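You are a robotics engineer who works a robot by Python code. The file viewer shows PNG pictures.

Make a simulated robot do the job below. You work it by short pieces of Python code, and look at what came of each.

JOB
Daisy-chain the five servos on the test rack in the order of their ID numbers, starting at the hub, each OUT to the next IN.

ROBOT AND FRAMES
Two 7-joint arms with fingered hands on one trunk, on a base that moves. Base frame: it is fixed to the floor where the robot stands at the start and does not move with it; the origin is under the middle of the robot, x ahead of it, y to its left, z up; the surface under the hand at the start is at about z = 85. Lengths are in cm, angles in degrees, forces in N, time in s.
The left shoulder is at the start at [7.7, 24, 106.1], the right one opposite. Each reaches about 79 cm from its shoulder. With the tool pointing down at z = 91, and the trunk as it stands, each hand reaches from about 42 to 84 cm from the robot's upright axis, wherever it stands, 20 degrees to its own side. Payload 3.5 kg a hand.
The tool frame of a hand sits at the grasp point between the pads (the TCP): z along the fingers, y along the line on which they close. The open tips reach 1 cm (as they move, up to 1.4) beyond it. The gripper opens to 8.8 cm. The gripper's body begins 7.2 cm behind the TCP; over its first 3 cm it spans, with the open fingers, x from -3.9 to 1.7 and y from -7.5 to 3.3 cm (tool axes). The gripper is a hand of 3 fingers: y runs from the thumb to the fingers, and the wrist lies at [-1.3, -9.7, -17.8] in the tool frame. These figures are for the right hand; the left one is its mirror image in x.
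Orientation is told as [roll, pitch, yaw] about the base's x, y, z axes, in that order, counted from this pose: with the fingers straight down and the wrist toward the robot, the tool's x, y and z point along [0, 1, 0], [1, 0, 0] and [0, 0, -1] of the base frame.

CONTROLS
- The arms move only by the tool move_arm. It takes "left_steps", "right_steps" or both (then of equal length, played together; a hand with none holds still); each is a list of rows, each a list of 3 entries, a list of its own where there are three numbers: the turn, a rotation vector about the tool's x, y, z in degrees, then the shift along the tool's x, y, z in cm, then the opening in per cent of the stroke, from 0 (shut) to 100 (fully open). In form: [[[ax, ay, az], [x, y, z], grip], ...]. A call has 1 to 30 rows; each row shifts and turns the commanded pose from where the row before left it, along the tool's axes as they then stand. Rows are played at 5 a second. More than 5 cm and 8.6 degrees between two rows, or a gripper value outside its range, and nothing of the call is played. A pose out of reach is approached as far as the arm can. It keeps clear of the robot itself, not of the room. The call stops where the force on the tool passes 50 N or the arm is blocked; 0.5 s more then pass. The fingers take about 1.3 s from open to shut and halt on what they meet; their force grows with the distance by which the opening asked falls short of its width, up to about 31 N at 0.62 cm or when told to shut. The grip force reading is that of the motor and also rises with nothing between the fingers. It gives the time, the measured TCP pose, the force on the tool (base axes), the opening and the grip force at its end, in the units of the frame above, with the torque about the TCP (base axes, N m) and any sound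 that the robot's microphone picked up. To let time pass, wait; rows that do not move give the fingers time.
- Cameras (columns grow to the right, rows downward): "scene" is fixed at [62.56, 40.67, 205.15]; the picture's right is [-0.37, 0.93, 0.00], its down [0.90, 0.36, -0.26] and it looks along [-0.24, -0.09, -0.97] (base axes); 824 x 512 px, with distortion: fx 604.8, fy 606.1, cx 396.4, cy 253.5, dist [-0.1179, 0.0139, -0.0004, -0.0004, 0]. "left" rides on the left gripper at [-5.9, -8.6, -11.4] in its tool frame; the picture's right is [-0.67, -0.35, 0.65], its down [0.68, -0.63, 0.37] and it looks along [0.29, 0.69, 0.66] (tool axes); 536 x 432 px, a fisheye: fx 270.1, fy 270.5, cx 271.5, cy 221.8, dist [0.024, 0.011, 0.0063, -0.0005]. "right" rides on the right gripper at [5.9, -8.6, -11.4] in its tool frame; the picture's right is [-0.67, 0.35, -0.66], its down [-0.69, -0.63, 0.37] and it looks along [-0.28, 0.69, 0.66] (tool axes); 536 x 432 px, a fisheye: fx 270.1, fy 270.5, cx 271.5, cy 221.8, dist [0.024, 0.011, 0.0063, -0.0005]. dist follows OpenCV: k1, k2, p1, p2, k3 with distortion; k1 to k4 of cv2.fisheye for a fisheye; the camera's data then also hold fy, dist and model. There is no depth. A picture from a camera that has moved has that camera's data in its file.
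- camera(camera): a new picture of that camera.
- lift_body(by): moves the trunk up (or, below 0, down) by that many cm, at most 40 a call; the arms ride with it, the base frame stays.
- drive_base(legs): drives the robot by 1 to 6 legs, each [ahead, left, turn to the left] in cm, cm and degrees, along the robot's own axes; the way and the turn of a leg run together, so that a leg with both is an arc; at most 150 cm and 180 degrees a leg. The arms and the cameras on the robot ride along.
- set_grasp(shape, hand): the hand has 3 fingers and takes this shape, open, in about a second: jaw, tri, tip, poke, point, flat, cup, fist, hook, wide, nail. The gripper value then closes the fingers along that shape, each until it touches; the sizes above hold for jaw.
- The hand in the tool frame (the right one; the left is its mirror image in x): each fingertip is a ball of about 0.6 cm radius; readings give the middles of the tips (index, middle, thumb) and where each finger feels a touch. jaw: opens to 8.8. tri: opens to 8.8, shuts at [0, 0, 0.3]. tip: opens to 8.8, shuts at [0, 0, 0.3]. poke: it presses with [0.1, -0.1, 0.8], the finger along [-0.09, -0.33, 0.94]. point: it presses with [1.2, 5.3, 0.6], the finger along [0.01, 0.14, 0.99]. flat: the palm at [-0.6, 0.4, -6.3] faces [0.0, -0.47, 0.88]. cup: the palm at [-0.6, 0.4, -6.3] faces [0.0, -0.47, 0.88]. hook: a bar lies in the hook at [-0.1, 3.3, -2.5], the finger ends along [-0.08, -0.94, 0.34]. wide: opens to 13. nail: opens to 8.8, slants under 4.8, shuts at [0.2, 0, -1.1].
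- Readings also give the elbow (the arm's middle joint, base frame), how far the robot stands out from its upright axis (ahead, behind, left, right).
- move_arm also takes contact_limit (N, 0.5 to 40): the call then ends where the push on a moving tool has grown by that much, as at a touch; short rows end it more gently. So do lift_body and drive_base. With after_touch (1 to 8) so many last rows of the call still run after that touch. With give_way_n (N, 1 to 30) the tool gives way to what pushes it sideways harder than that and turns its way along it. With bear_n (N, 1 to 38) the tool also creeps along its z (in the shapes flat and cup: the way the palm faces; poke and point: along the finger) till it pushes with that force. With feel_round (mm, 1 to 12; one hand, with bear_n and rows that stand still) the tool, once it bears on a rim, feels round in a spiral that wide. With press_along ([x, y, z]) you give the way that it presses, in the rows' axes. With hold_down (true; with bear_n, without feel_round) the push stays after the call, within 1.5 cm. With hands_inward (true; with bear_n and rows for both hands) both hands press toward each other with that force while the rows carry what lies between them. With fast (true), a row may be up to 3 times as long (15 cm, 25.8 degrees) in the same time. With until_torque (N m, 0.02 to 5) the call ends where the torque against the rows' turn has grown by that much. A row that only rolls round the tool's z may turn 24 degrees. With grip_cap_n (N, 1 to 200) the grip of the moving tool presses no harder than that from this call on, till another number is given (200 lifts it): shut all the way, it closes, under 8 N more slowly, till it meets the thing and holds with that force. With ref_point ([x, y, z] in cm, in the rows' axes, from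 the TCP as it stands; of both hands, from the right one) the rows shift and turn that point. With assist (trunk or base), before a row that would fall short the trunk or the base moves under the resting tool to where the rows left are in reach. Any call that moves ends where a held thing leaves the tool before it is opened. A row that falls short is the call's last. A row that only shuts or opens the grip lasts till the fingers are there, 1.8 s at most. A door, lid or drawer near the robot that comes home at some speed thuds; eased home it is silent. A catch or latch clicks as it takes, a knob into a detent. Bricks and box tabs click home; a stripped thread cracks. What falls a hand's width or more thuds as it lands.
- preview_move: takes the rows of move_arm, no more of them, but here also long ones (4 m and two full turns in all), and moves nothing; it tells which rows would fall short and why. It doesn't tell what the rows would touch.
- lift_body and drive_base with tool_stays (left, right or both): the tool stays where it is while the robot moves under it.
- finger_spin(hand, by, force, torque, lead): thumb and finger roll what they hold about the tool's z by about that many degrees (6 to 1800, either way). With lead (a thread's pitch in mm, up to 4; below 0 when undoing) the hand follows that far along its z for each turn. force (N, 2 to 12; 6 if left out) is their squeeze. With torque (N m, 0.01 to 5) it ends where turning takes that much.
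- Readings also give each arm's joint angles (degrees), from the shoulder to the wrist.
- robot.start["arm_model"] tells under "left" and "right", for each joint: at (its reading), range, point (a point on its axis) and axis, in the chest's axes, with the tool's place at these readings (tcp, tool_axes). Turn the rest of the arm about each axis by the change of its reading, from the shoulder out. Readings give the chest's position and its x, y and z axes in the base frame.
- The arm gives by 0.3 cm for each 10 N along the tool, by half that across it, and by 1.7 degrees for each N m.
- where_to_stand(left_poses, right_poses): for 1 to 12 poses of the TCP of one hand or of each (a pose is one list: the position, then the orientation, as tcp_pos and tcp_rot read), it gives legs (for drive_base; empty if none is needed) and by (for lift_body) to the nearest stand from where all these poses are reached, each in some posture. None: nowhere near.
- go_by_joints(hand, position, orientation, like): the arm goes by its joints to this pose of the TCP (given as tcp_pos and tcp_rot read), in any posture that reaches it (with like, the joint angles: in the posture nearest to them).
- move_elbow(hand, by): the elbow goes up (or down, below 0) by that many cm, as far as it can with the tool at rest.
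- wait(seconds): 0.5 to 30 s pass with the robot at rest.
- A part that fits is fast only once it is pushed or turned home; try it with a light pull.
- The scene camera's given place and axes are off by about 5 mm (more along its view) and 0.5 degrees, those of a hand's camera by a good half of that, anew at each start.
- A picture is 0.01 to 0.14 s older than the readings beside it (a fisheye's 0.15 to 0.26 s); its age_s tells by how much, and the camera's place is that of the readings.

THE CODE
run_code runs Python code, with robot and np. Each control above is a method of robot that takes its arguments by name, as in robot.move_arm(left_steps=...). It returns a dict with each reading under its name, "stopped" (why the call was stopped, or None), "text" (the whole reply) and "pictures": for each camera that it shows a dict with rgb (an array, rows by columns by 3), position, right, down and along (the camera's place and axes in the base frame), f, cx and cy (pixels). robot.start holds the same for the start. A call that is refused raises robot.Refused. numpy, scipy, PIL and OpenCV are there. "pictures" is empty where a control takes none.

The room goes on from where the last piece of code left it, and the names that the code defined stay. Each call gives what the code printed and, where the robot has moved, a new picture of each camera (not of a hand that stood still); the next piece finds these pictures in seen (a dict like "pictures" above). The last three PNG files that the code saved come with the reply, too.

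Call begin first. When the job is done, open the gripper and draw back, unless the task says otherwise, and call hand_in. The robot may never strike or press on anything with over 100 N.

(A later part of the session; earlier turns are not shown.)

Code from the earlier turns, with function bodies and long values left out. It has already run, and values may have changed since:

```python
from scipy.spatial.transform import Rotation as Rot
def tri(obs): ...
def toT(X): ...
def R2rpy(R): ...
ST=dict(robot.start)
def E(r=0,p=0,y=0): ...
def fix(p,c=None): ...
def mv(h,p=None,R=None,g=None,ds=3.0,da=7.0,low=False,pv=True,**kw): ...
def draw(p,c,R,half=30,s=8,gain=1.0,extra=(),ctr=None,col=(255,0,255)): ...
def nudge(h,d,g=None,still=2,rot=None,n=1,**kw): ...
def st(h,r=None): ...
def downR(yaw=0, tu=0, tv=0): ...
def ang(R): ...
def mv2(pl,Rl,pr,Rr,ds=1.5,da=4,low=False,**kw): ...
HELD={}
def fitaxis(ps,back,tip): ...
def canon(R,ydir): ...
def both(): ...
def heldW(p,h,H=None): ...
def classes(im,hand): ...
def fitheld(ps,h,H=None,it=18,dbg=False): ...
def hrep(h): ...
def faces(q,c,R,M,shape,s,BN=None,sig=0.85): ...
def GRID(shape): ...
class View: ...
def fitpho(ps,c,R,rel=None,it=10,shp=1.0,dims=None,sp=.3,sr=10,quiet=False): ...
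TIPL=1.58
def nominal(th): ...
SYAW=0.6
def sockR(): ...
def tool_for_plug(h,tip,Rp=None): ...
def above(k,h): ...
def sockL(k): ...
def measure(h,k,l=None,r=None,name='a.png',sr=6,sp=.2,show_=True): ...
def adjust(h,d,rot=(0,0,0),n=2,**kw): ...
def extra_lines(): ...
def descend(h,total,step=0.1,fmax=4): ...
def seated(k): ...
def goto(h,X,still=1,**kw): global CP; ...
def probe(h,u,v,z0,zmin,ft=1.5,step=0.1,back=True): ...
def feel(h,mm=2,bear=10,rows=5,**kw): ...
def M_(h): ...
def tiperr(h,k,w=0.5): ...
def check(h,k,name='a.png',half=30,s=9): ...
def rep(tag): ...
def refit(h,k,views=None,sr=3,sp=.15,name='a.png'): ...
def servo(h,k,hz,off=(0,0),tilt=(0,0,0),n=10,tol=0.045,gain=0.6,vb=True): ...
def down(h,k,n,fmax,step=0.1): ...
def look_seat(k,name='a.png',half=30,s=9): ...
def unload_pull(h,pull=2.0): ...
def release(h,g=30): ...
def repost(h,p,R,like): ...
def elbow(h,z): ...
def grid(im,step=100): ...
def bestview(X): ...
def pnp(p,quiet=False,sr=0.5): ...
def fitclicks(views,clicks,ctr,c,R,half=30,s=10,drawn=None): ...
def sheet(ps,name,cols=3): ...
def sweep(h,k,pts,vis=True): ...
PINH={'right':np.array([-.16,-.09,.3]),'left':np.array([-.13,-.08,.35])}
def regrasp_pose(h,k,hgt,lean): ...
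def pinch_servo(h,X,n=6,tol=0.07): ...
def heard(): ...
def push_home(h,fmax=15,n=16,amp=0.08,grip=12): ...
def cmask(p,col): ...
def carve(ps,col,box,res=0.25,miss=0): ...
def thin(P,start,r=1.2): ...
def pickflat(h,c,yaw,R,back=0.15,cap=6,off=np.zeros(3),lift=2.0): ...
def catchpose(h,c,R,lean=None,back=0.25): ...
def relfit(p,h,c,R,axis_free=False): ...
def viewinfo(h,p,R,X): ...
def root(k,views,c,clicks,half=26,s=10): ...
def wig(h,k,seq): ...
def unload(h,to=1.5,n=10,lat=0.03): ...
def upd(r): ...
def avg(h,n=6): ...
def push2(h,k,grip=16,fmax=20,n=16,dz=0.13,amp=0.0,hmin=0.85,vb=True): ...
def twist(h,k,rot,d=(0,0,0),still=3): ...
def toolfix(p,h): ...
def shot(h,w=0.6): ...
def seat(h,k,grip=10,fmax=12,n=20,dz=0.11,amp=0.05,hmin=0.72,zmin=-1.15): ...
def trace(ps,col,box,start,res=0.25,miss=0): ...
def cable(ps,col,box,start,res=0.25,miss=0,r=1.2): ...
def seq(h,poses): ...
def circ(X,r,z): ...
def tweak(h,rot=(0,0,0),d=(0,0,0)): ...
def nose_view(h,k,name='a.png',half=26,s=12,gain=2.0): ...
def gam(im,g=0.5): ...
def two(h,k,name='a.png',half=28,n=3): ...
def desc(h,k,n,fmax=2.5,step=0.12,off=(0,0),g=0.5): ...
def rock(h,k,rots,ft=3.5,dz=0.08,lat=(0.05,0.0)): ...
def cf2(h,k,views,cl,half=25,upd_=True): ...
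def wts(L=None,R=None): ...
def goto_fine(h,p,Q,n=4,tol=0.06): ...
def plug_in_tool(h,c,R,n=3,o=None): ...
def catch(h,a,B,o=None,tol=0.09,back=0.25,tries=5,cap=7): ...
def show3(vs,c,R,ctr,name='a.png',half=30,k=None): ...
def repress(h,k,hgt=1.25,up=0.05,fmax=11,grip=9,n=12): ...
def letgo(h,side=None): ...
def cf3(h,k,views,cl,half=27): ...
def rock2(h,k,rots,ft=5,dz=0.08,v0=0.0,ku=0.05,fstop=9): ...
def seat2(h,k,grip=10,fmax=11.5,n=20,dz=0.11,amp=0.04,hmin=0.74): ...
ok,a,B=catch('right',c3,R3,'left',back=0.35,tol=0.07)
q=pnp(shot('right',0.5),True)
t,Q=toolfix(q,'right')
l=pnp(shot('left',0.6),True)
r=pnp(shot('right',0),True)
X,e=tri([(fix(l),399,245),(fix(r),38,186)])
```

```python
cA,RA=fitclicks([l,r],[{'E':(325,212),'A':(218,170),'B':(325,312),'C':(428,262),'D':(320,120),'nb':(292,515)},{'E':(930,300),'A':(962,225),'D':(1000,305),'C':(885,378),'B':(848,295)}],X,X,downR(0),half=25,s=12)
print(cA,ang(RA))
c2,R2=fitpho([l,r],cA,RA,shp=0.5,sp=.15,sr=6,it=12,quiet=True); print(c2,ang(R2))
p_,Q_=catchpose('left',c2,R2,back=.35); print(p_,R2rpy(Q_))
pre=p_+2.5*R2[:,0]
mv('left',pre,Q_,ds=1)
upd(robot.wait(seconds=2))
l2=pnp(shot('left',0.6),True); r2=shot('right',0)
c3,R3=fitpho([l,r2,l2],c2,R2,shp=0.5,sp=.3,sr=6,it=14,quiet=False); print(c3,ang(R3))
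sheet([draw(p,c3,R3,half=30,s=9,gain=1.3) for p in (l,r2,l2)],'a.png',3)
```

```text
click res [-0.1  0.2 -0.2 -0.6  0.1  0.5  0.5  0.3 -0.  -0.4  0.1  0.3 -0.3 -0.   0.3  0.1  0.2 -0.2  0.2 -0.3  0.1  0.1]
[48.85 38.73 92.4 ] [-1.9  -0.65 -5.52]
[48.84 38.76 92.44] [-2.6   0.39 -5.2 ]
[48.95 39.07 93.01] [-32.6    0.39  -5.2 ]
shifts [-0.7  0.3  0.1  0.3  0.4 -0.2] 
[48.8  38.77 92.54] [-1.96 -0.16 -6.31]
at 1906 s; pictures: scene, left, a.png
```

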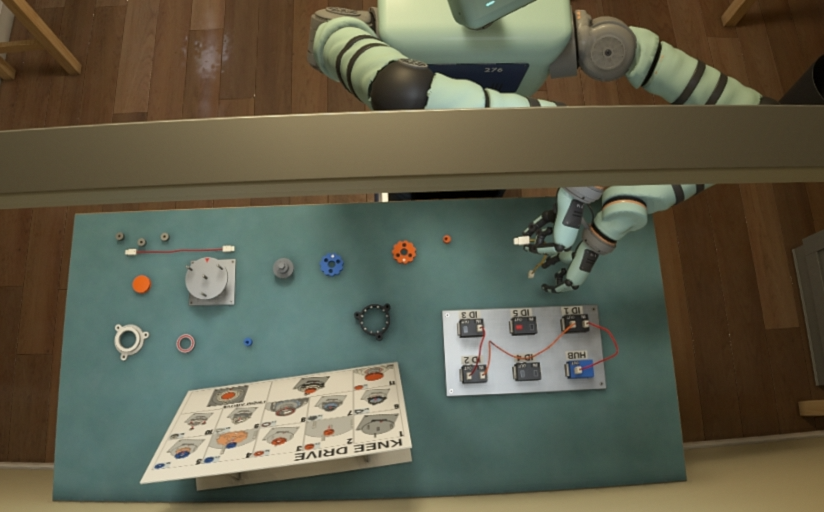

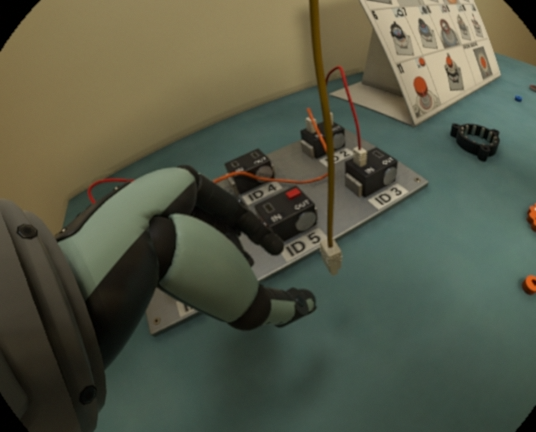

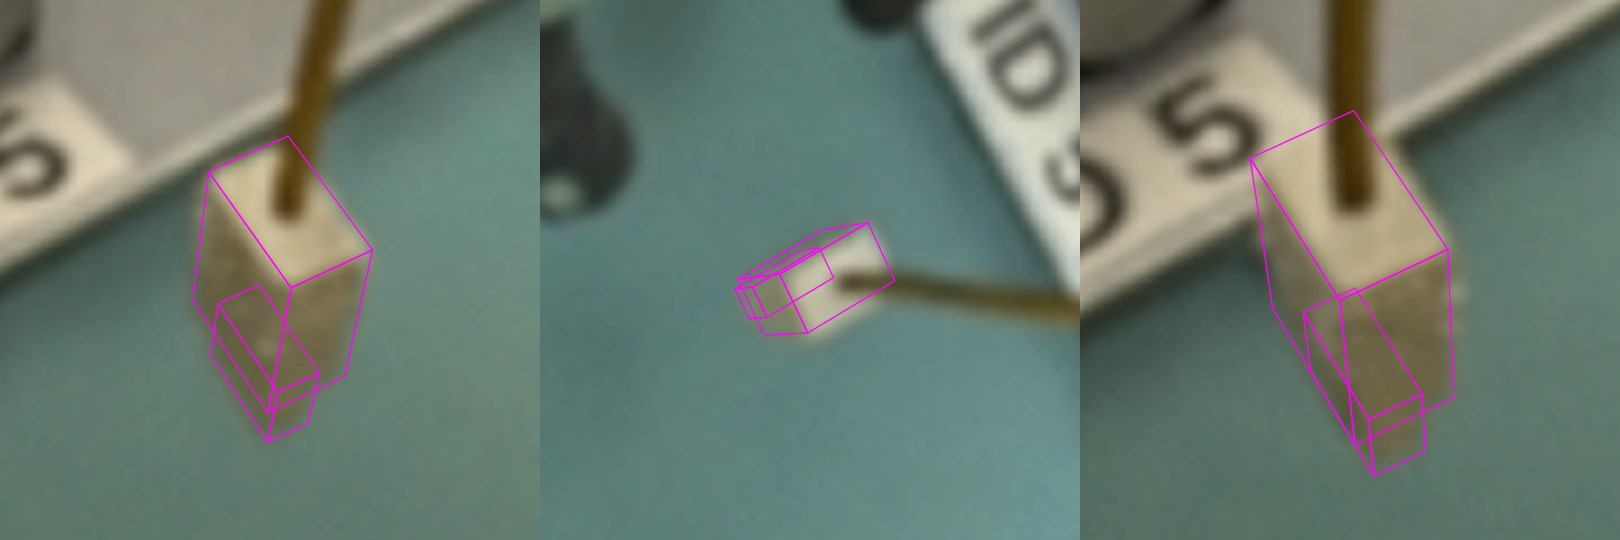

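```python
def catch(h,a,B,o=None,tol=0.09,back=0.25,tries=5,cap=7,x0=0.0):
    for i in range(tries):
        m,a,B,vs=plug_in_tool(h,a,B,n=2,o=o)
        d=np.array([x0,0,-back])-m
        if abs(d[0])<tol and abs(d[1])<0.3 and abs(d[2])<0.15:
            nudge(h,[0,0,0],g=0,still=6,grip_cap_n=cap); st(h); return True,a,B
        nudge(h,B@d,still=3)
    return False,a,B
p_,Q_=catchpose('left',c3,R3,back=.33); p_=p_-0.05*R3[:,0]
mv('left',p_,Q_,ds=0.5)
goto_fine('left',p_,Q_,n=2,tol=0.08)
upd(robot.wait(seconds=2))
ok,a,B=catch('left',c3,R3,'right',back=.33,tol=.06,x0=-0.05)
l3=pnp(shot('left',0.6),True); r3=shot('right',0)
sheet([draw(p,a,B,half=40,s=7,gain=1.3) for p in (l3,r3)],'a.png',2)
```

```text
err [-0.08  0.03  0.12]
err [-0.06 -0.03 -0.04]
pinch in plug [-0.06 -0.03 -0.21] [ 1.51 -1.79 -7.52]
pinch in plug [ 0.05  0.03 -0.11] [ 0.99 -4.27 -5.35]
pinch in plug [-0.03  0.06 -0.24] [ 1.12 -3.93 -5.5 ]
pinch in plug [-0.02  0.08 -0.28] [ 1.46 -3.49 -5.84]
[48.78 38.93 93.23] [-31.9   0.1  -6.3] F [-0.09  0.05  0.01] open 0.58 g 7.3 tips [-0.03  0.98  0.34  0.05 -0.91  0.33] ['left_touch: [[-0.08, 0.75, 0.45], -, [0.0, -0.43, 0.35]]', 'right_touch: [[0.07, 0.45, 0.4], -, [0.09, -0.71, 0.28]]']
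at 1917 s; pictures: scene, left, a.png
```

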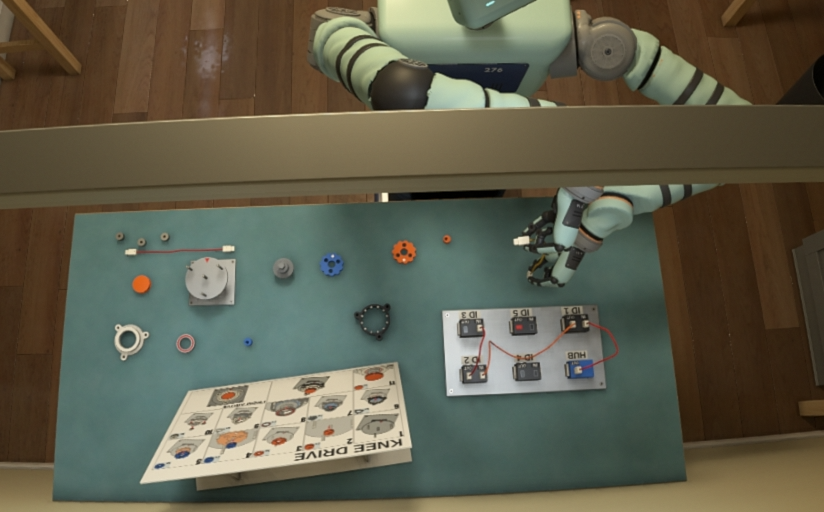

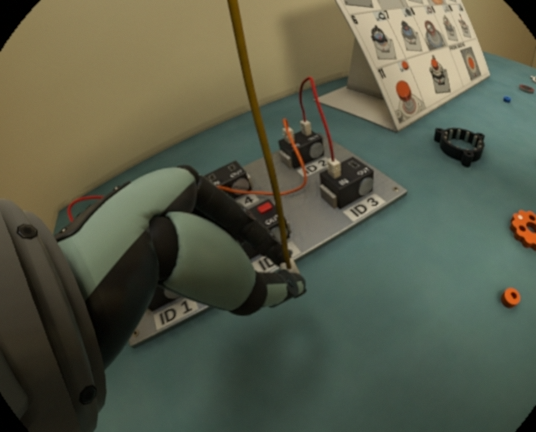

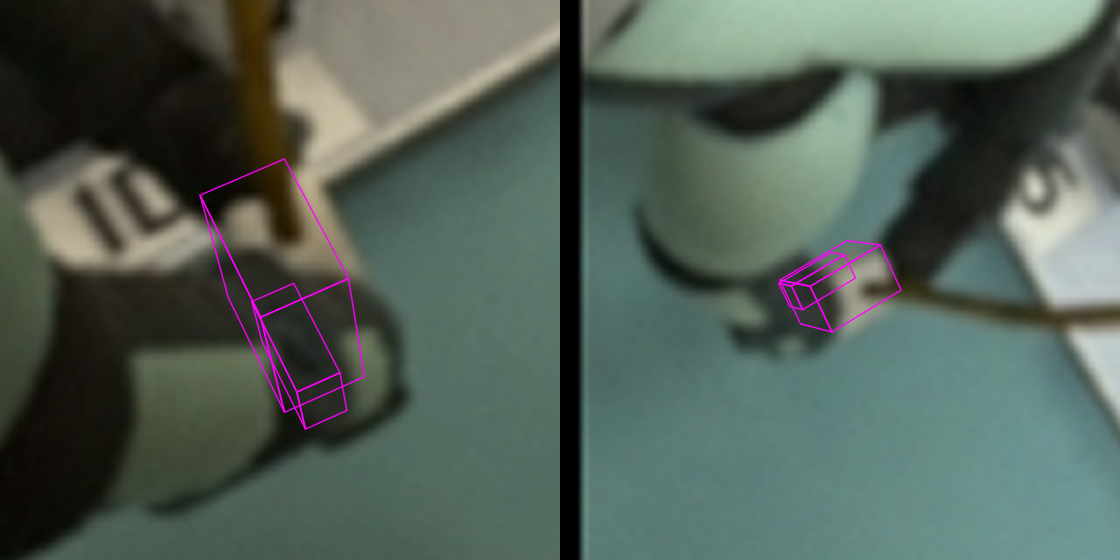

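```python
q=pnp(shot('left',0.5),True); t,Q=toolfix(q,'left'); HELD['left']=(Q.T@(a+[0,0,-0.2]-t),Q.T@B); hrep('left')
mv2([49,44,96],E(-32,0,0),[49,30,109],E(-5,0,0))
mv2([50,40,98],E(-30,0,0),[50,26,99],E(30,0,0))
print(ST['left_joint angles'],ST['right_joint angles'],toT(ST['left_elbow']),toT(ST['right_elbow'])); st('left'); st('right')
l=pnp(shot('left',0.6),True); r=pnp(shot('right',0),True)
W=lambda q,h:(toolfix(q,h)[0]+toolfix(q,h)[1]@HELD[h][0],toolfix(q,h)[1]@HELD[h][1])
sheet([draw(p,*W(l,'left'),half=25,s=9,gain=1.4) for p in (l,r)]+[draw(p,*W(r,'right'),half=25,s=9,gain=1.4) for p in (l,r)],'a.png',4)
```

```text
left c [ 0.15 -0.13  0.72] nose [0.55 0.06 0.83] wide [-0.03  1.   -0.06] tip [ 1.02 -0.04  2.03] tool rpy for plug down [-33.45   3.55  -0.53]
[68.9, 80.1, -62.8, 137.4, 66.3, -60.0, 114.9] [86.0, 55.3, -73.8, 132.1, 65.8, -78.6, 138.7] [ 29.07  76.34 116.19] [ 39.14 -12.71 116.45]
[50.21 40.02 97.98] [-29.8  -0.1   0.3] F [ 0.09 -0.04 -0.1 ] open 0.58 g 7.4 tips [-0.03  0.98  0.34  0.02 -0.94  0.3 ] ['left_touch: [[-0.03, 0.76, 0.44], -, [0.1, -0.42, 0.28]]', 'right_touch: [[0.13, 0.48, 0.42], -, [0.19, -0.7, 0.3]]']
[49.64 26.03 98.85] [30.3 -0.2 -0.1] F [ 0.3  -0.57  0.1 ] open 0.53 g 6.9 tips [ 0.13  0.83  0.46  0.15 -1.14  0.28] ['left_touch: [[-0.03, 0.76, 0.44], -, [0.1, -0.42, 0.28]]', 'right_touch: [[0.13, 0.48, 0.42], -, [0.19, -0.7, 0.3]]']
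at 1923 s; pictures: scene, right, left, a.png
```

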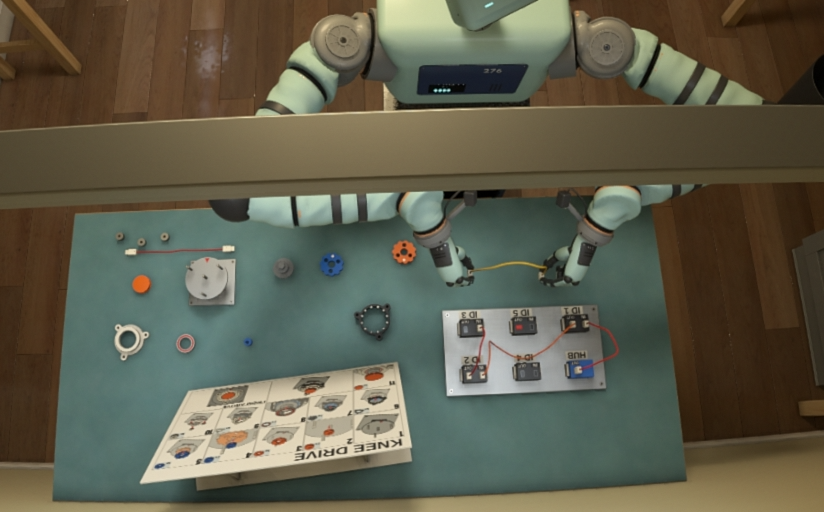

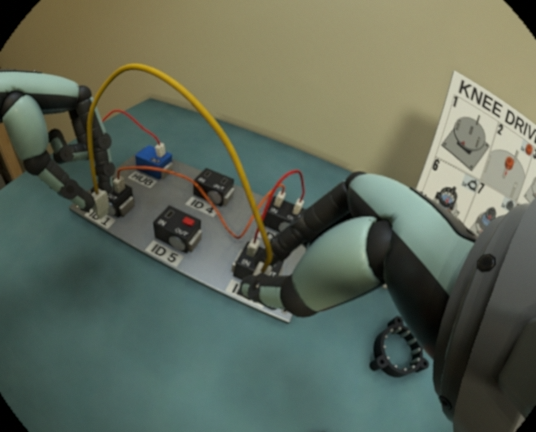

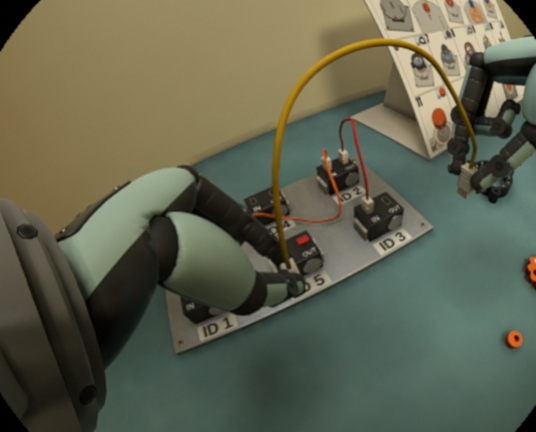

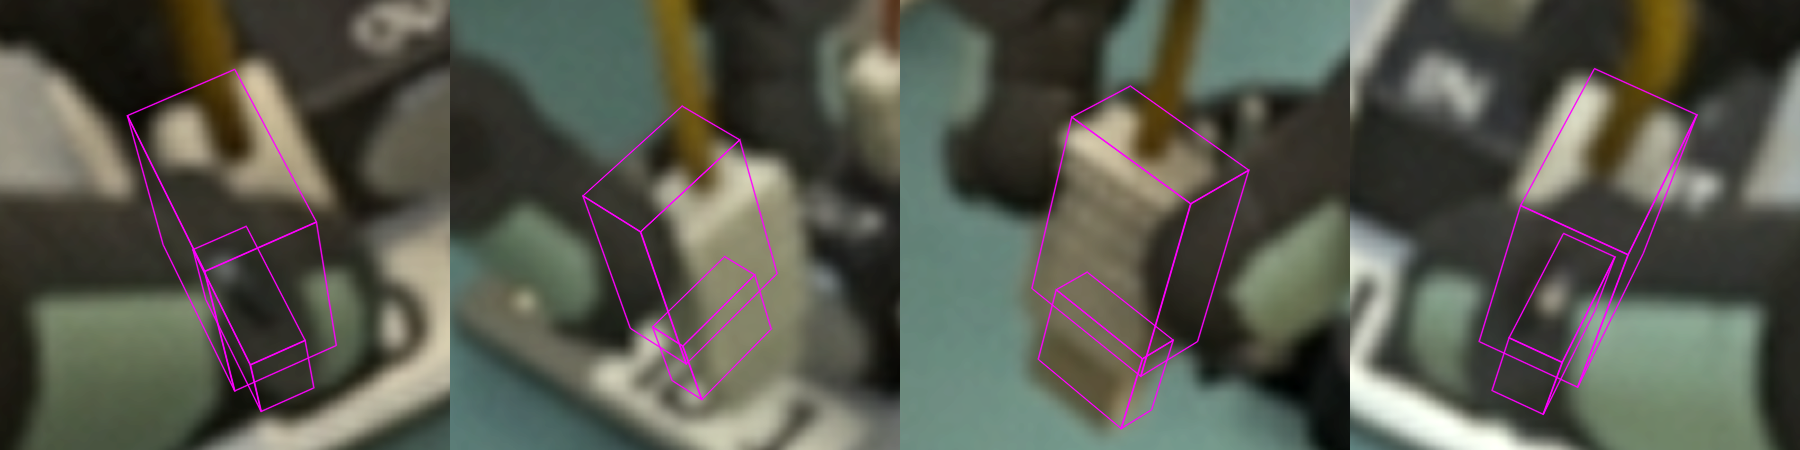

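```python
p_,Q_=tool_for_plug('right',above('o3',2.5)); print(p_,R2rpy(Q_))
mv2([56,39,98],E(-15,-20,-15),[55,24.5,96],Q_)
mv2([61,37,96.5],E(0,-36,-40),p_,Q_,low=True)
print(ST['left_joint angles'],ST['right_joint angles'],toT(ST['left_elbow']),toT(ST['right_elbow']))
upd(robot.wait(seconds=0.8))
a1=pnp(avg('left',3),True)
mv('left',[60,35,95.5],E(0,-38,-3),ds=1.5,da=5)
print(ST['left_joint angles'],toT(ST['left_elbow']))
upd(robot.wait(seconds=0.8))
a2=pnp(avg('left',3),True)
a3=pnp(avg('right',3),True)
t,Q=toolfix(a3,'right'); cg,Rg=t+Q@HELD['right'][0],Q@HELD['right'][1]
print(cg+TIPL*Rg[:,2]-above('o3',0),ang(Rg))
c2,R2=fitpho([a1,a2,a3],cg,Rg,shp=0.15,sp=.2,sr=6,it=14,quiet=True)
print(c2,ang(R2)-[0,0,SYAW], c2+TIPL*R2[:,2]-above('o3',0))
show3([a1,a2,a3],c2,R2,cg)
```

```text
[58.85 25.79 93.31] [31.71 -1.33  1.41]
[61.5, 66.9, -63.3, 116.9, 19.2, -27.9, 76.0] [78.3, 50.3, -74.2, 111.1, 56.7, -60.0, 118.9] [ 32.21  73.32 109.73] [ 39.69 -11.95 111.48]
[49.7, 39.3, -53.7, 122.9, 16.7, -97.8, 102.6] [33.78 64.48 98.12]
[ 0.01 -0.08  2.55] [-0.3   0.13  0.24]
[58.94 25.86 92.56] [-3.78  1.64  2.51] [ 0.2  -0.08  2.37]
at 1932 s; pictures: scene, right, left, a.png
```

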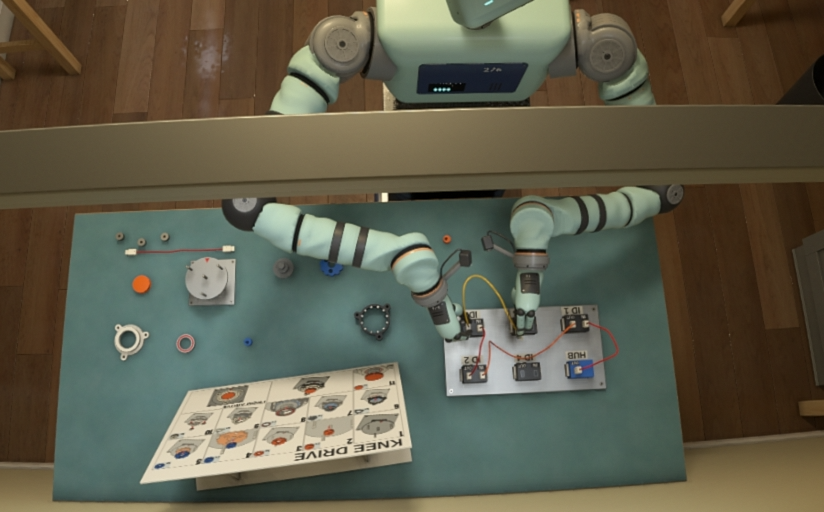

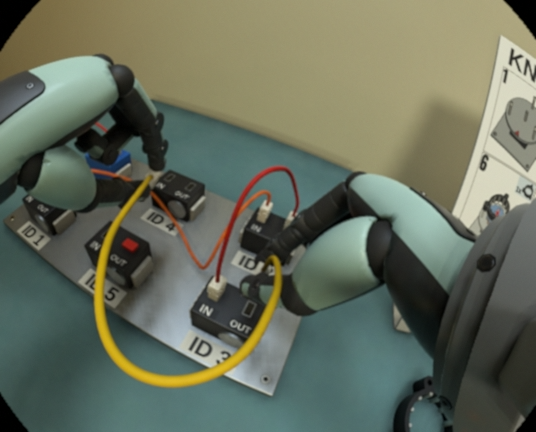

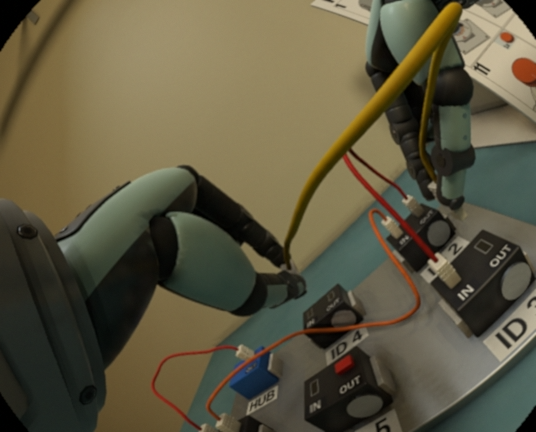

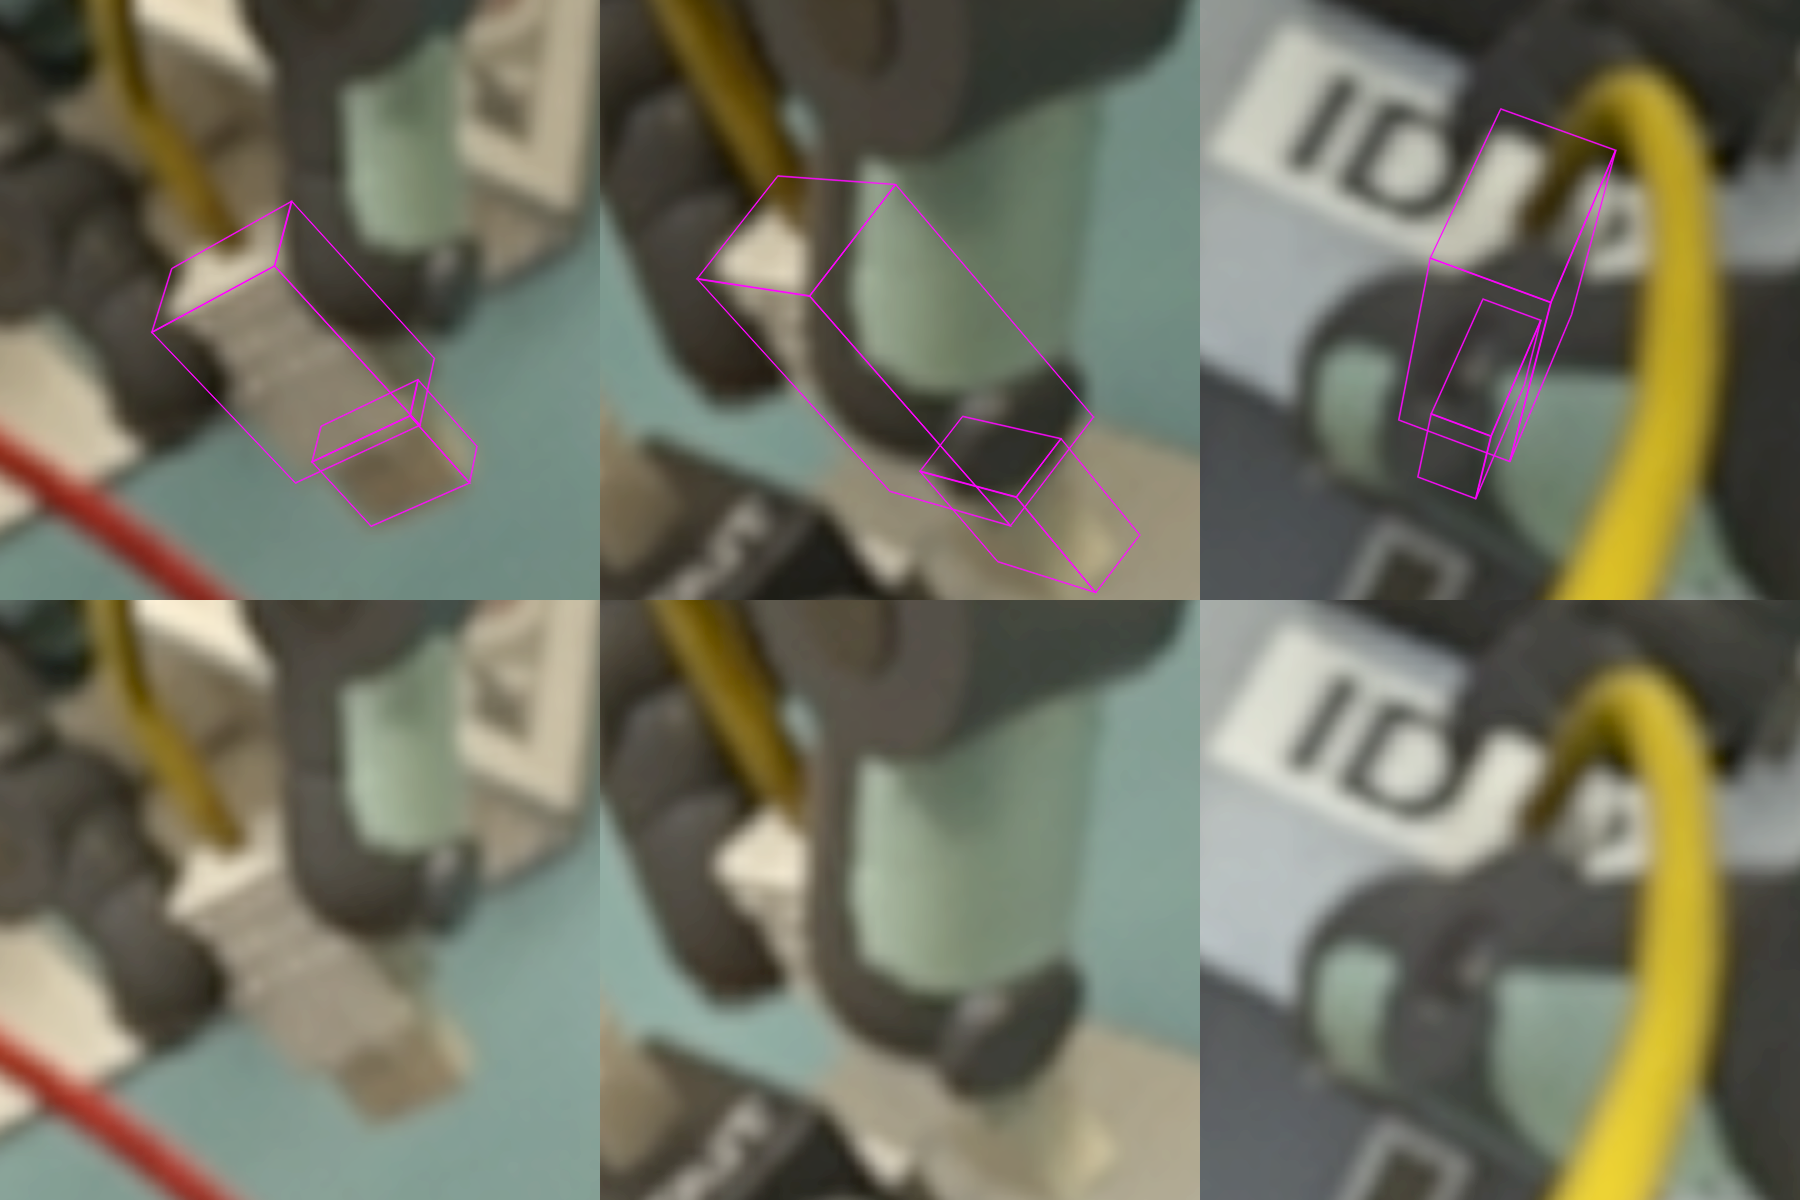

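```python
elbow('left',107)
c1,R1=fitclicks([a1,a2,a3],[{'E':(235,245),'A':(165,312),'a':(298,480),'na':(376,529),'nb':(468,485),'nc':(475,450)},{'A':(708,264),'nc':(1122,550)},{'E':(1532,222),'A':(1497,122)}],cg,c2,R2,half=30,s=10)
print(c1,ang(R1)-[0,0,SYAW], c1+TIPL*R1[:,2]-above('o3',0))
cm=(c1+c2)/2; Rm=Rot.from_matrix([R1,R2]).mean().as_matrix()
t,Q=toolfix(a3,'right'); HELD['right']=(Q.T@(cm-t),Q.T@Rm); hrep('right'); print('pinch in plug',Rm.T@(t+Q@PINH['right']-cm))
servo('right','o3',1.1,gain=.8,tol=0.1)
servo('right','o3',0.35,gain=.8,tol=0.05)
l,q=two('right','o3',half=30)
```

```text
left elbow [ 38.01  65.65 106.31] [67.0, 47.7, -73.0, 123.6, 25.0, -102.6, 123.8] None
click res [-0.   0.2 -0.3 -0.3 -0.2 -0.1 -0.8  0.3  0.4 -0.1  0.3  0.2 -0.4 -0.1  0.9  0.  -0.1  0.1  0.   0. ]
[58.82 25.85 92.61] [ 1.89 -0.44  8.12] [0.12 0.07 2.42]
right c [-0.29 -0.01  0.74] nose [-0.54 -0.03  0.84] wide [0.06 1.   0.07] tip [-1.13 -0.05  2.06] tool rpy for plug down [32.39 -1.78 -4.91]
pinch in plug [-0.07 -0.1  -0.44]
err [ 0.15 -0.01  2.4 ] ang [-0.96  0.59  5.35] F [-1.57 -0.84 -0.3 ]
err [0.12 0.07 1.19] ang [0.04 0.24 0.28] F [ 0.25  0.33 -0.4 ]
err [ 0.03 -0.02  1.14] ang [0.05 0.24 0.29] F [-0.95 -0.68  0.2 ]
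err [ 0.02 -0.01  1.15] ang [0.05 0.24 0.29] F [0.06 0.63 0.5 ]
err [-0.05 -0.09  0.52] ang [0.01 0.22 0.28] F [-0.25 -0.33  0.4 ]
err [-0.03  0.04  0.4 ] ang [-0.02  0.27  0.27] F [0.  0.  0.3]
tip [-0.02  0.03  0.41] [-0.01  0.26  0.26] F [-0.01  0.98  0.2 ]
at 1941 s; pictures: scene, right, a.png
```

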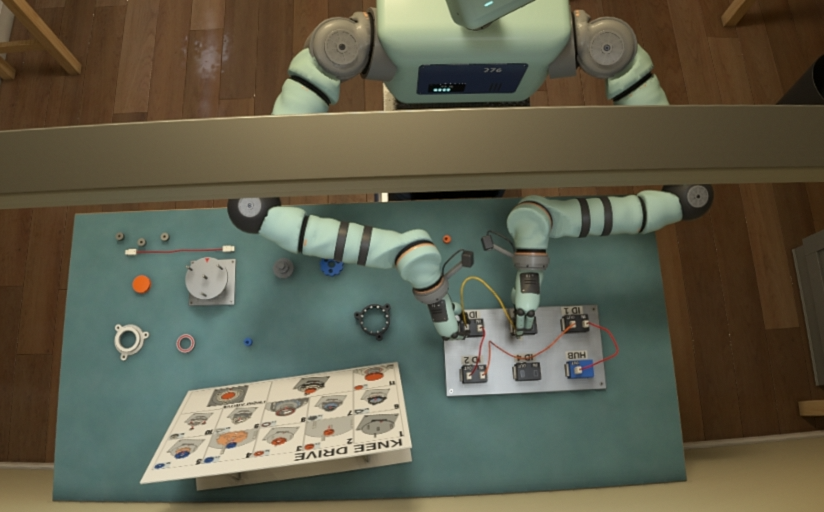

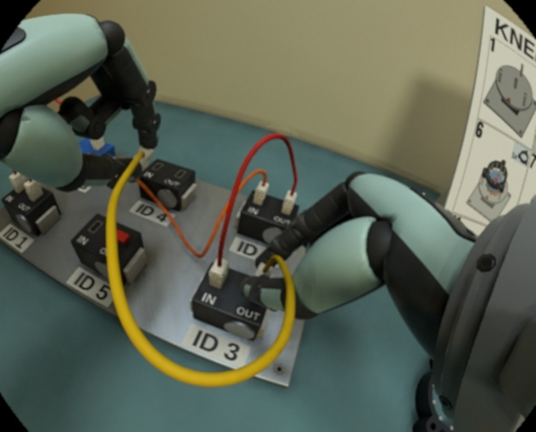

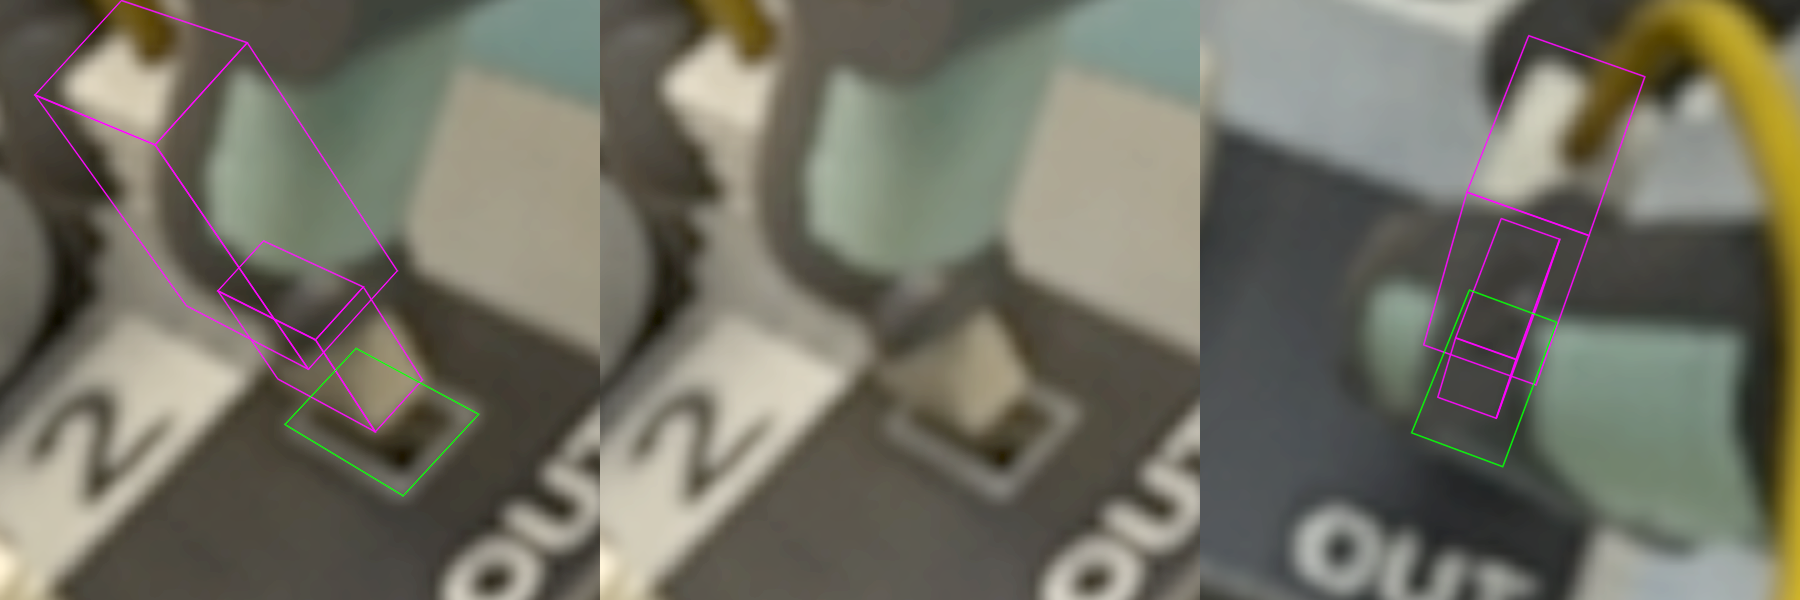

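```python
tweak('right',rot=(2.3,0,0),d=(0,-0.07,0))
servo('right','o3',0.17,gain=.8,tol=0.035)
desc('right','o3',8,fmax=1.8,off=(0,0.0),step=0.1,g=0.4)
l,q=two('right','o3',half=27)
```

```text
err [-0.02  0.03  0.4 ] ang [2.29 0.26 0.26] F [ 0.09 -0.04  0.8 ]
err [ 0.04 -0.04  0.22] ang [ 0.12 -0.05 -0.06] F [-0.21 -0.23  1.2 ]
err [-0.05  0.08  0.18] ang [ 0.07 -0.02 -0.06] F [ 0.55 -0.24  0.2 ]
err [ 0.07 -0.01  0.11] ang [ 0.09 -0.08 -0.07] F [-0.86 -0.72 -0.3 ]
err [-0.01  0.01  0.19] ang [ 0.1  -0.05 -0.07] F [ 0.89  0.05 -0.3 ]
tip [ 0.02 -0.07  0.08] F [ 0.19 -0.17 -0.27]
tip [ 0.04  0.01 -0.  ] F [-0.15 -0.26 -0.35]
tip [ 0.    0.02 -0.1 ] F [ 0.26 -0.1   1.2 ]
tip [ 0.02  0.03 -0.15] F [ 0.51 -0.    2.75]
tip [ 0.02  0.02 -0.15] [ 0.13 -0.07 -0.07] F [0.77 0.76 3.2 ]
at 1952 s; pictures: scene, right, a.png
```

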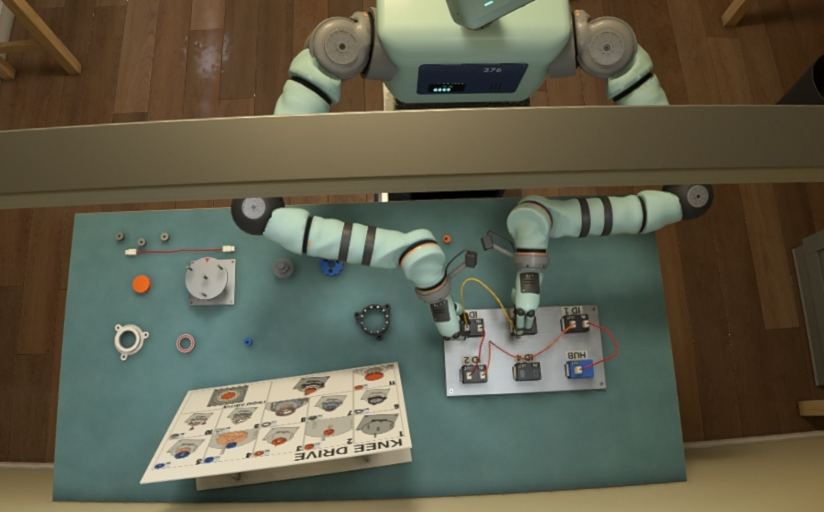

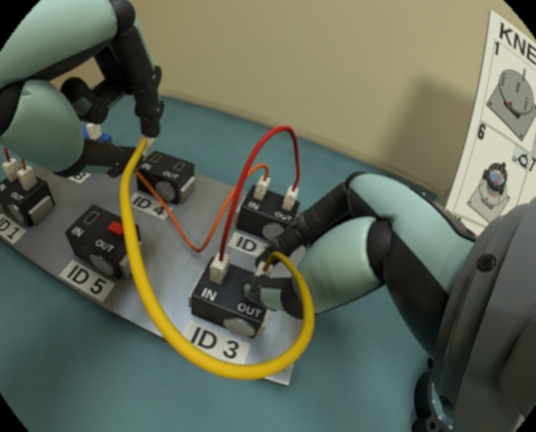

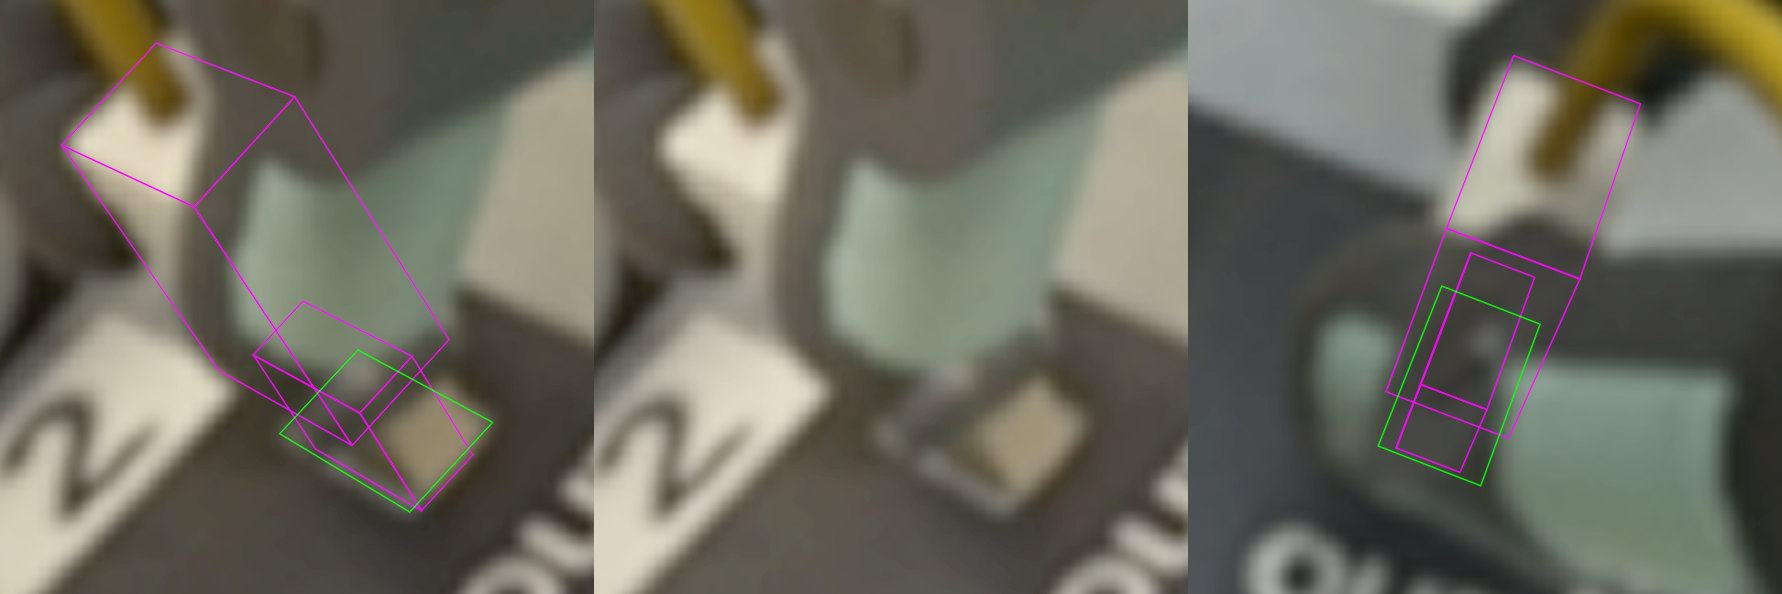

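```python
wig('right','o3',[((0.0,0.0,0.12),(0,0,0)),((0.06,0.08,0.03),(0,0,0)),((0,0.0,-0.08),(0,0,0)),((0,0.0,-0.08),(0,0,0))])
l,q=two('right','o3',half=27)
```

```text
(0.0, 0.0, 0.12) (0, 0, 0) tip [-0.07  0.03 -0.08] [ 0.1 -0.  -0.1] F [0.27 0.02 0.6 ] []
(0.06, 0.08, 0.03) (0, 0, 0) tip [-0.05  0.15 -0.04] [ 0.1 -0.  -0.1] F [0.38 0.1  0.01] []
(0, 0.0, -0.08) (0, 0, 0) tip [-0.05  0.16 -0.06] [ 0.1 -0.  -0.1] F [-0.09 -0.07  0.5 ] []
(0, 0.0, -0.08) (0, 0, 0) tip [-0.06  0.06 -0.07] [ 0.1 -0.  -0.1] F [-0.04  0.07  1.66] []
tip [-0.06  0.06 -0.07] [ 0.09 -0.03 -0.09] F [-0.29  0.34  2.  ]
at 1957 s; pictures: scene, a.png
```

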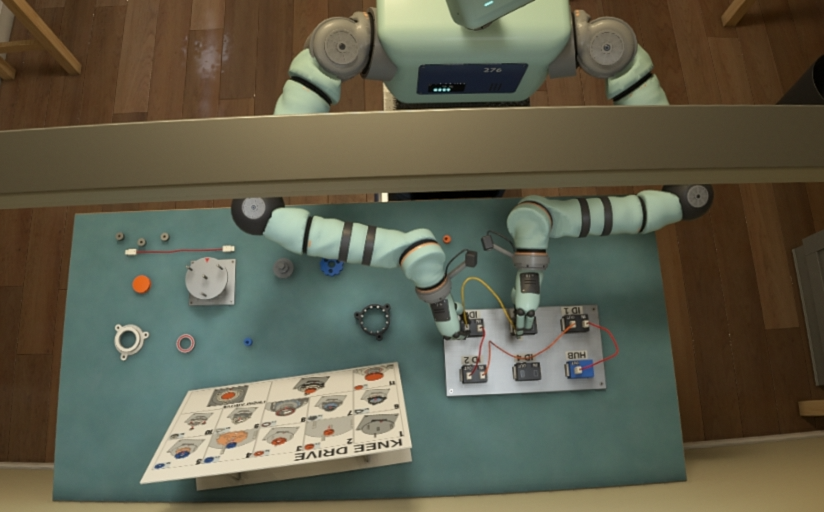

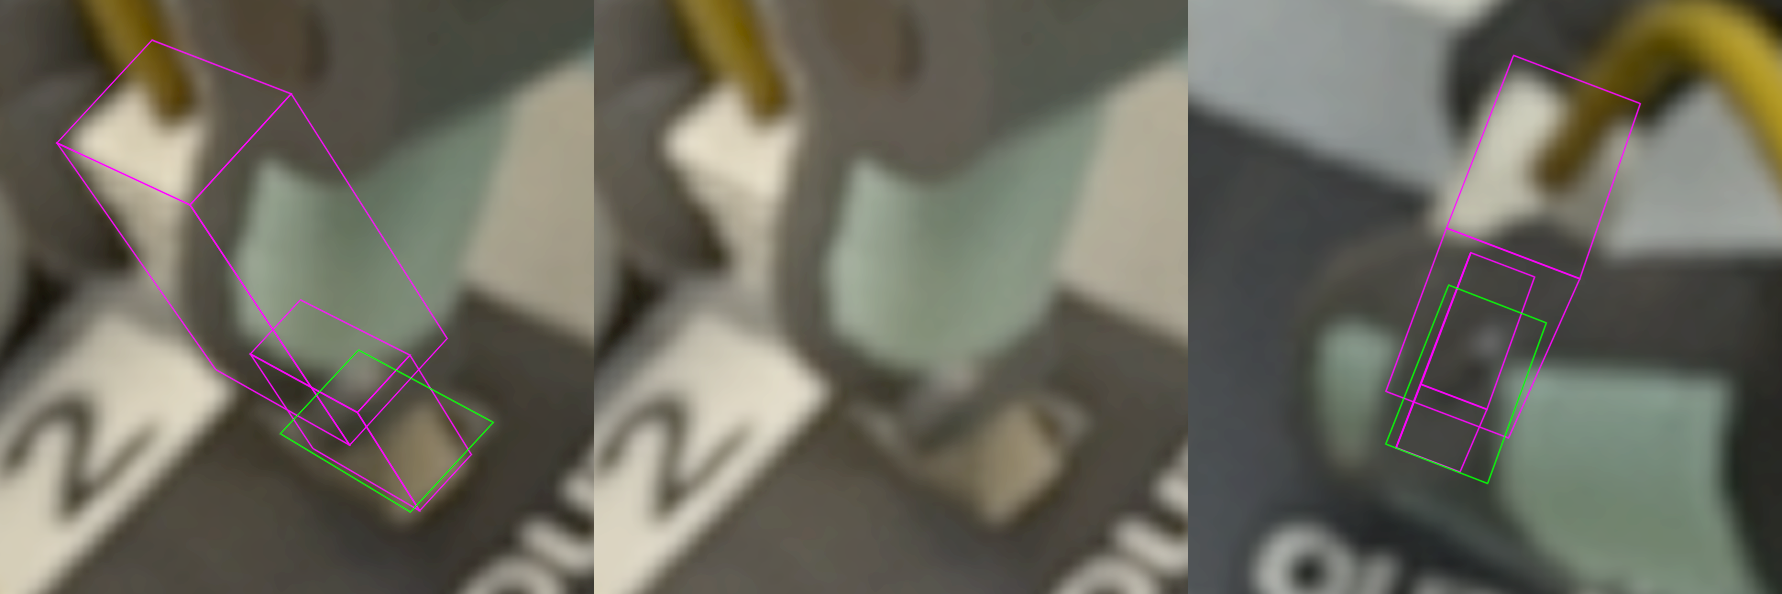

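```python
tweak('right',d=(-0.08,0,0))
nudge('right',[0.05,-0.03,0.35],still=2)
servo('right','o3',0.13,gain=.8,tol=0.03)
desc('right','o3',8,fmax=1.8,off=(0,0.0),step=0.1,g=0.4)
l,q=two('right','o3',half=27)
```

```text
err [-0.02  0.06  0.17] ang [ 0.1  -0.01 -0.07] F [-0.26  0.66  0.2 ]
err [-0.01 -0.03  0.12] ang [ 0.07 -0.06 -0.1 ] F [-0.72 -0.89  0.2 ]
tip [-0.   -0.02  0.06] F [-0.22  0.04  0.39]
tip [-0.03 -0.   -0.06] F [0.33 0.04 0.94]
tip [-0.03  0.07 -0.08] F [ 0.46 -0.24  1.42]
tip [-0.03 -0.03 -0.16] F [0.43 0.52 2.59]
tip [-0.03 -0.03 -0.16] [ 0.06 -0.08 -0.09] F [0.25 1.31 2.1 ]
at 1965 s; pictures: scene, a.png
```

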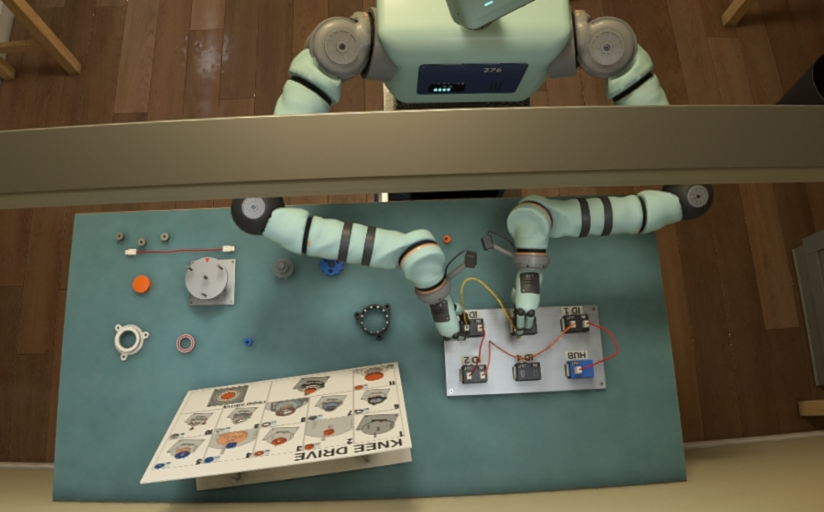

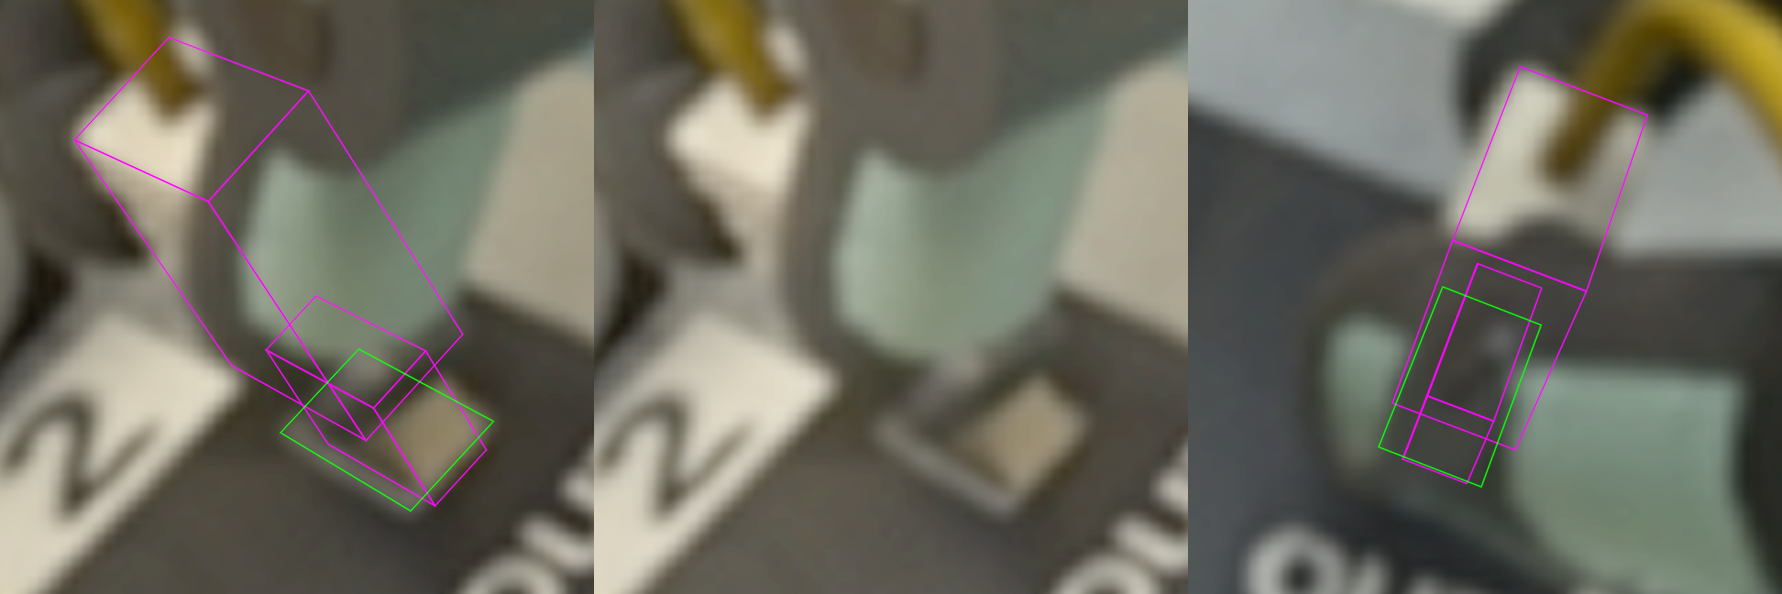

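```python
nudge('right',[0,0,0],still=1,grip_cap_n=8)
rock2('right','o3',[(0,0,2),(0,0,-2),(0,-1.5,-2),(0,1.5,2),(0,1.5,0),(0,-1.5,0)],ft=5,v0=0.02)
l,q=two('right','o3',half=27)
```

```text
(0, 0, 2) tip [ 0.03 -0.03 -0.23] [0.1 0.  1.9] F [0.17 0.35 3.5 ]
(0, 0, -2) tip [ 0.06  0.04 -0.27] [ 0.1  0.1 -0.1] F [-0.1   0.24  4.51]
(0, -1.5, -2) tip [ 0.03  0.12 -0.31] [ 0.2 -1.7 -2. ] F [0.5  0.13 5.25]
(0, 1.5, 2) tip [ 0.04  0.07 -0.3 ] [ 0.3 -0.1 -0.3] F [0.13 0.3  4.74]
(0, 1.5, 0) tip [ 0.04 -0.02 -0.36] [0.4 1.4 0.1] F [0.91 0.83 6.28]
(0, -1.5, 0) tip [ 0.13 -0.   -0.4 ] [ 0.4 -0.   0.1] F [0.05 0.85 5.95]
tip [ 0.13 -0.01 -0.41] [ 0.4  -0.04  0.11] F [-0.15  0.4   5.1 ]
at 1973 s; pictures: scene, a.png
```

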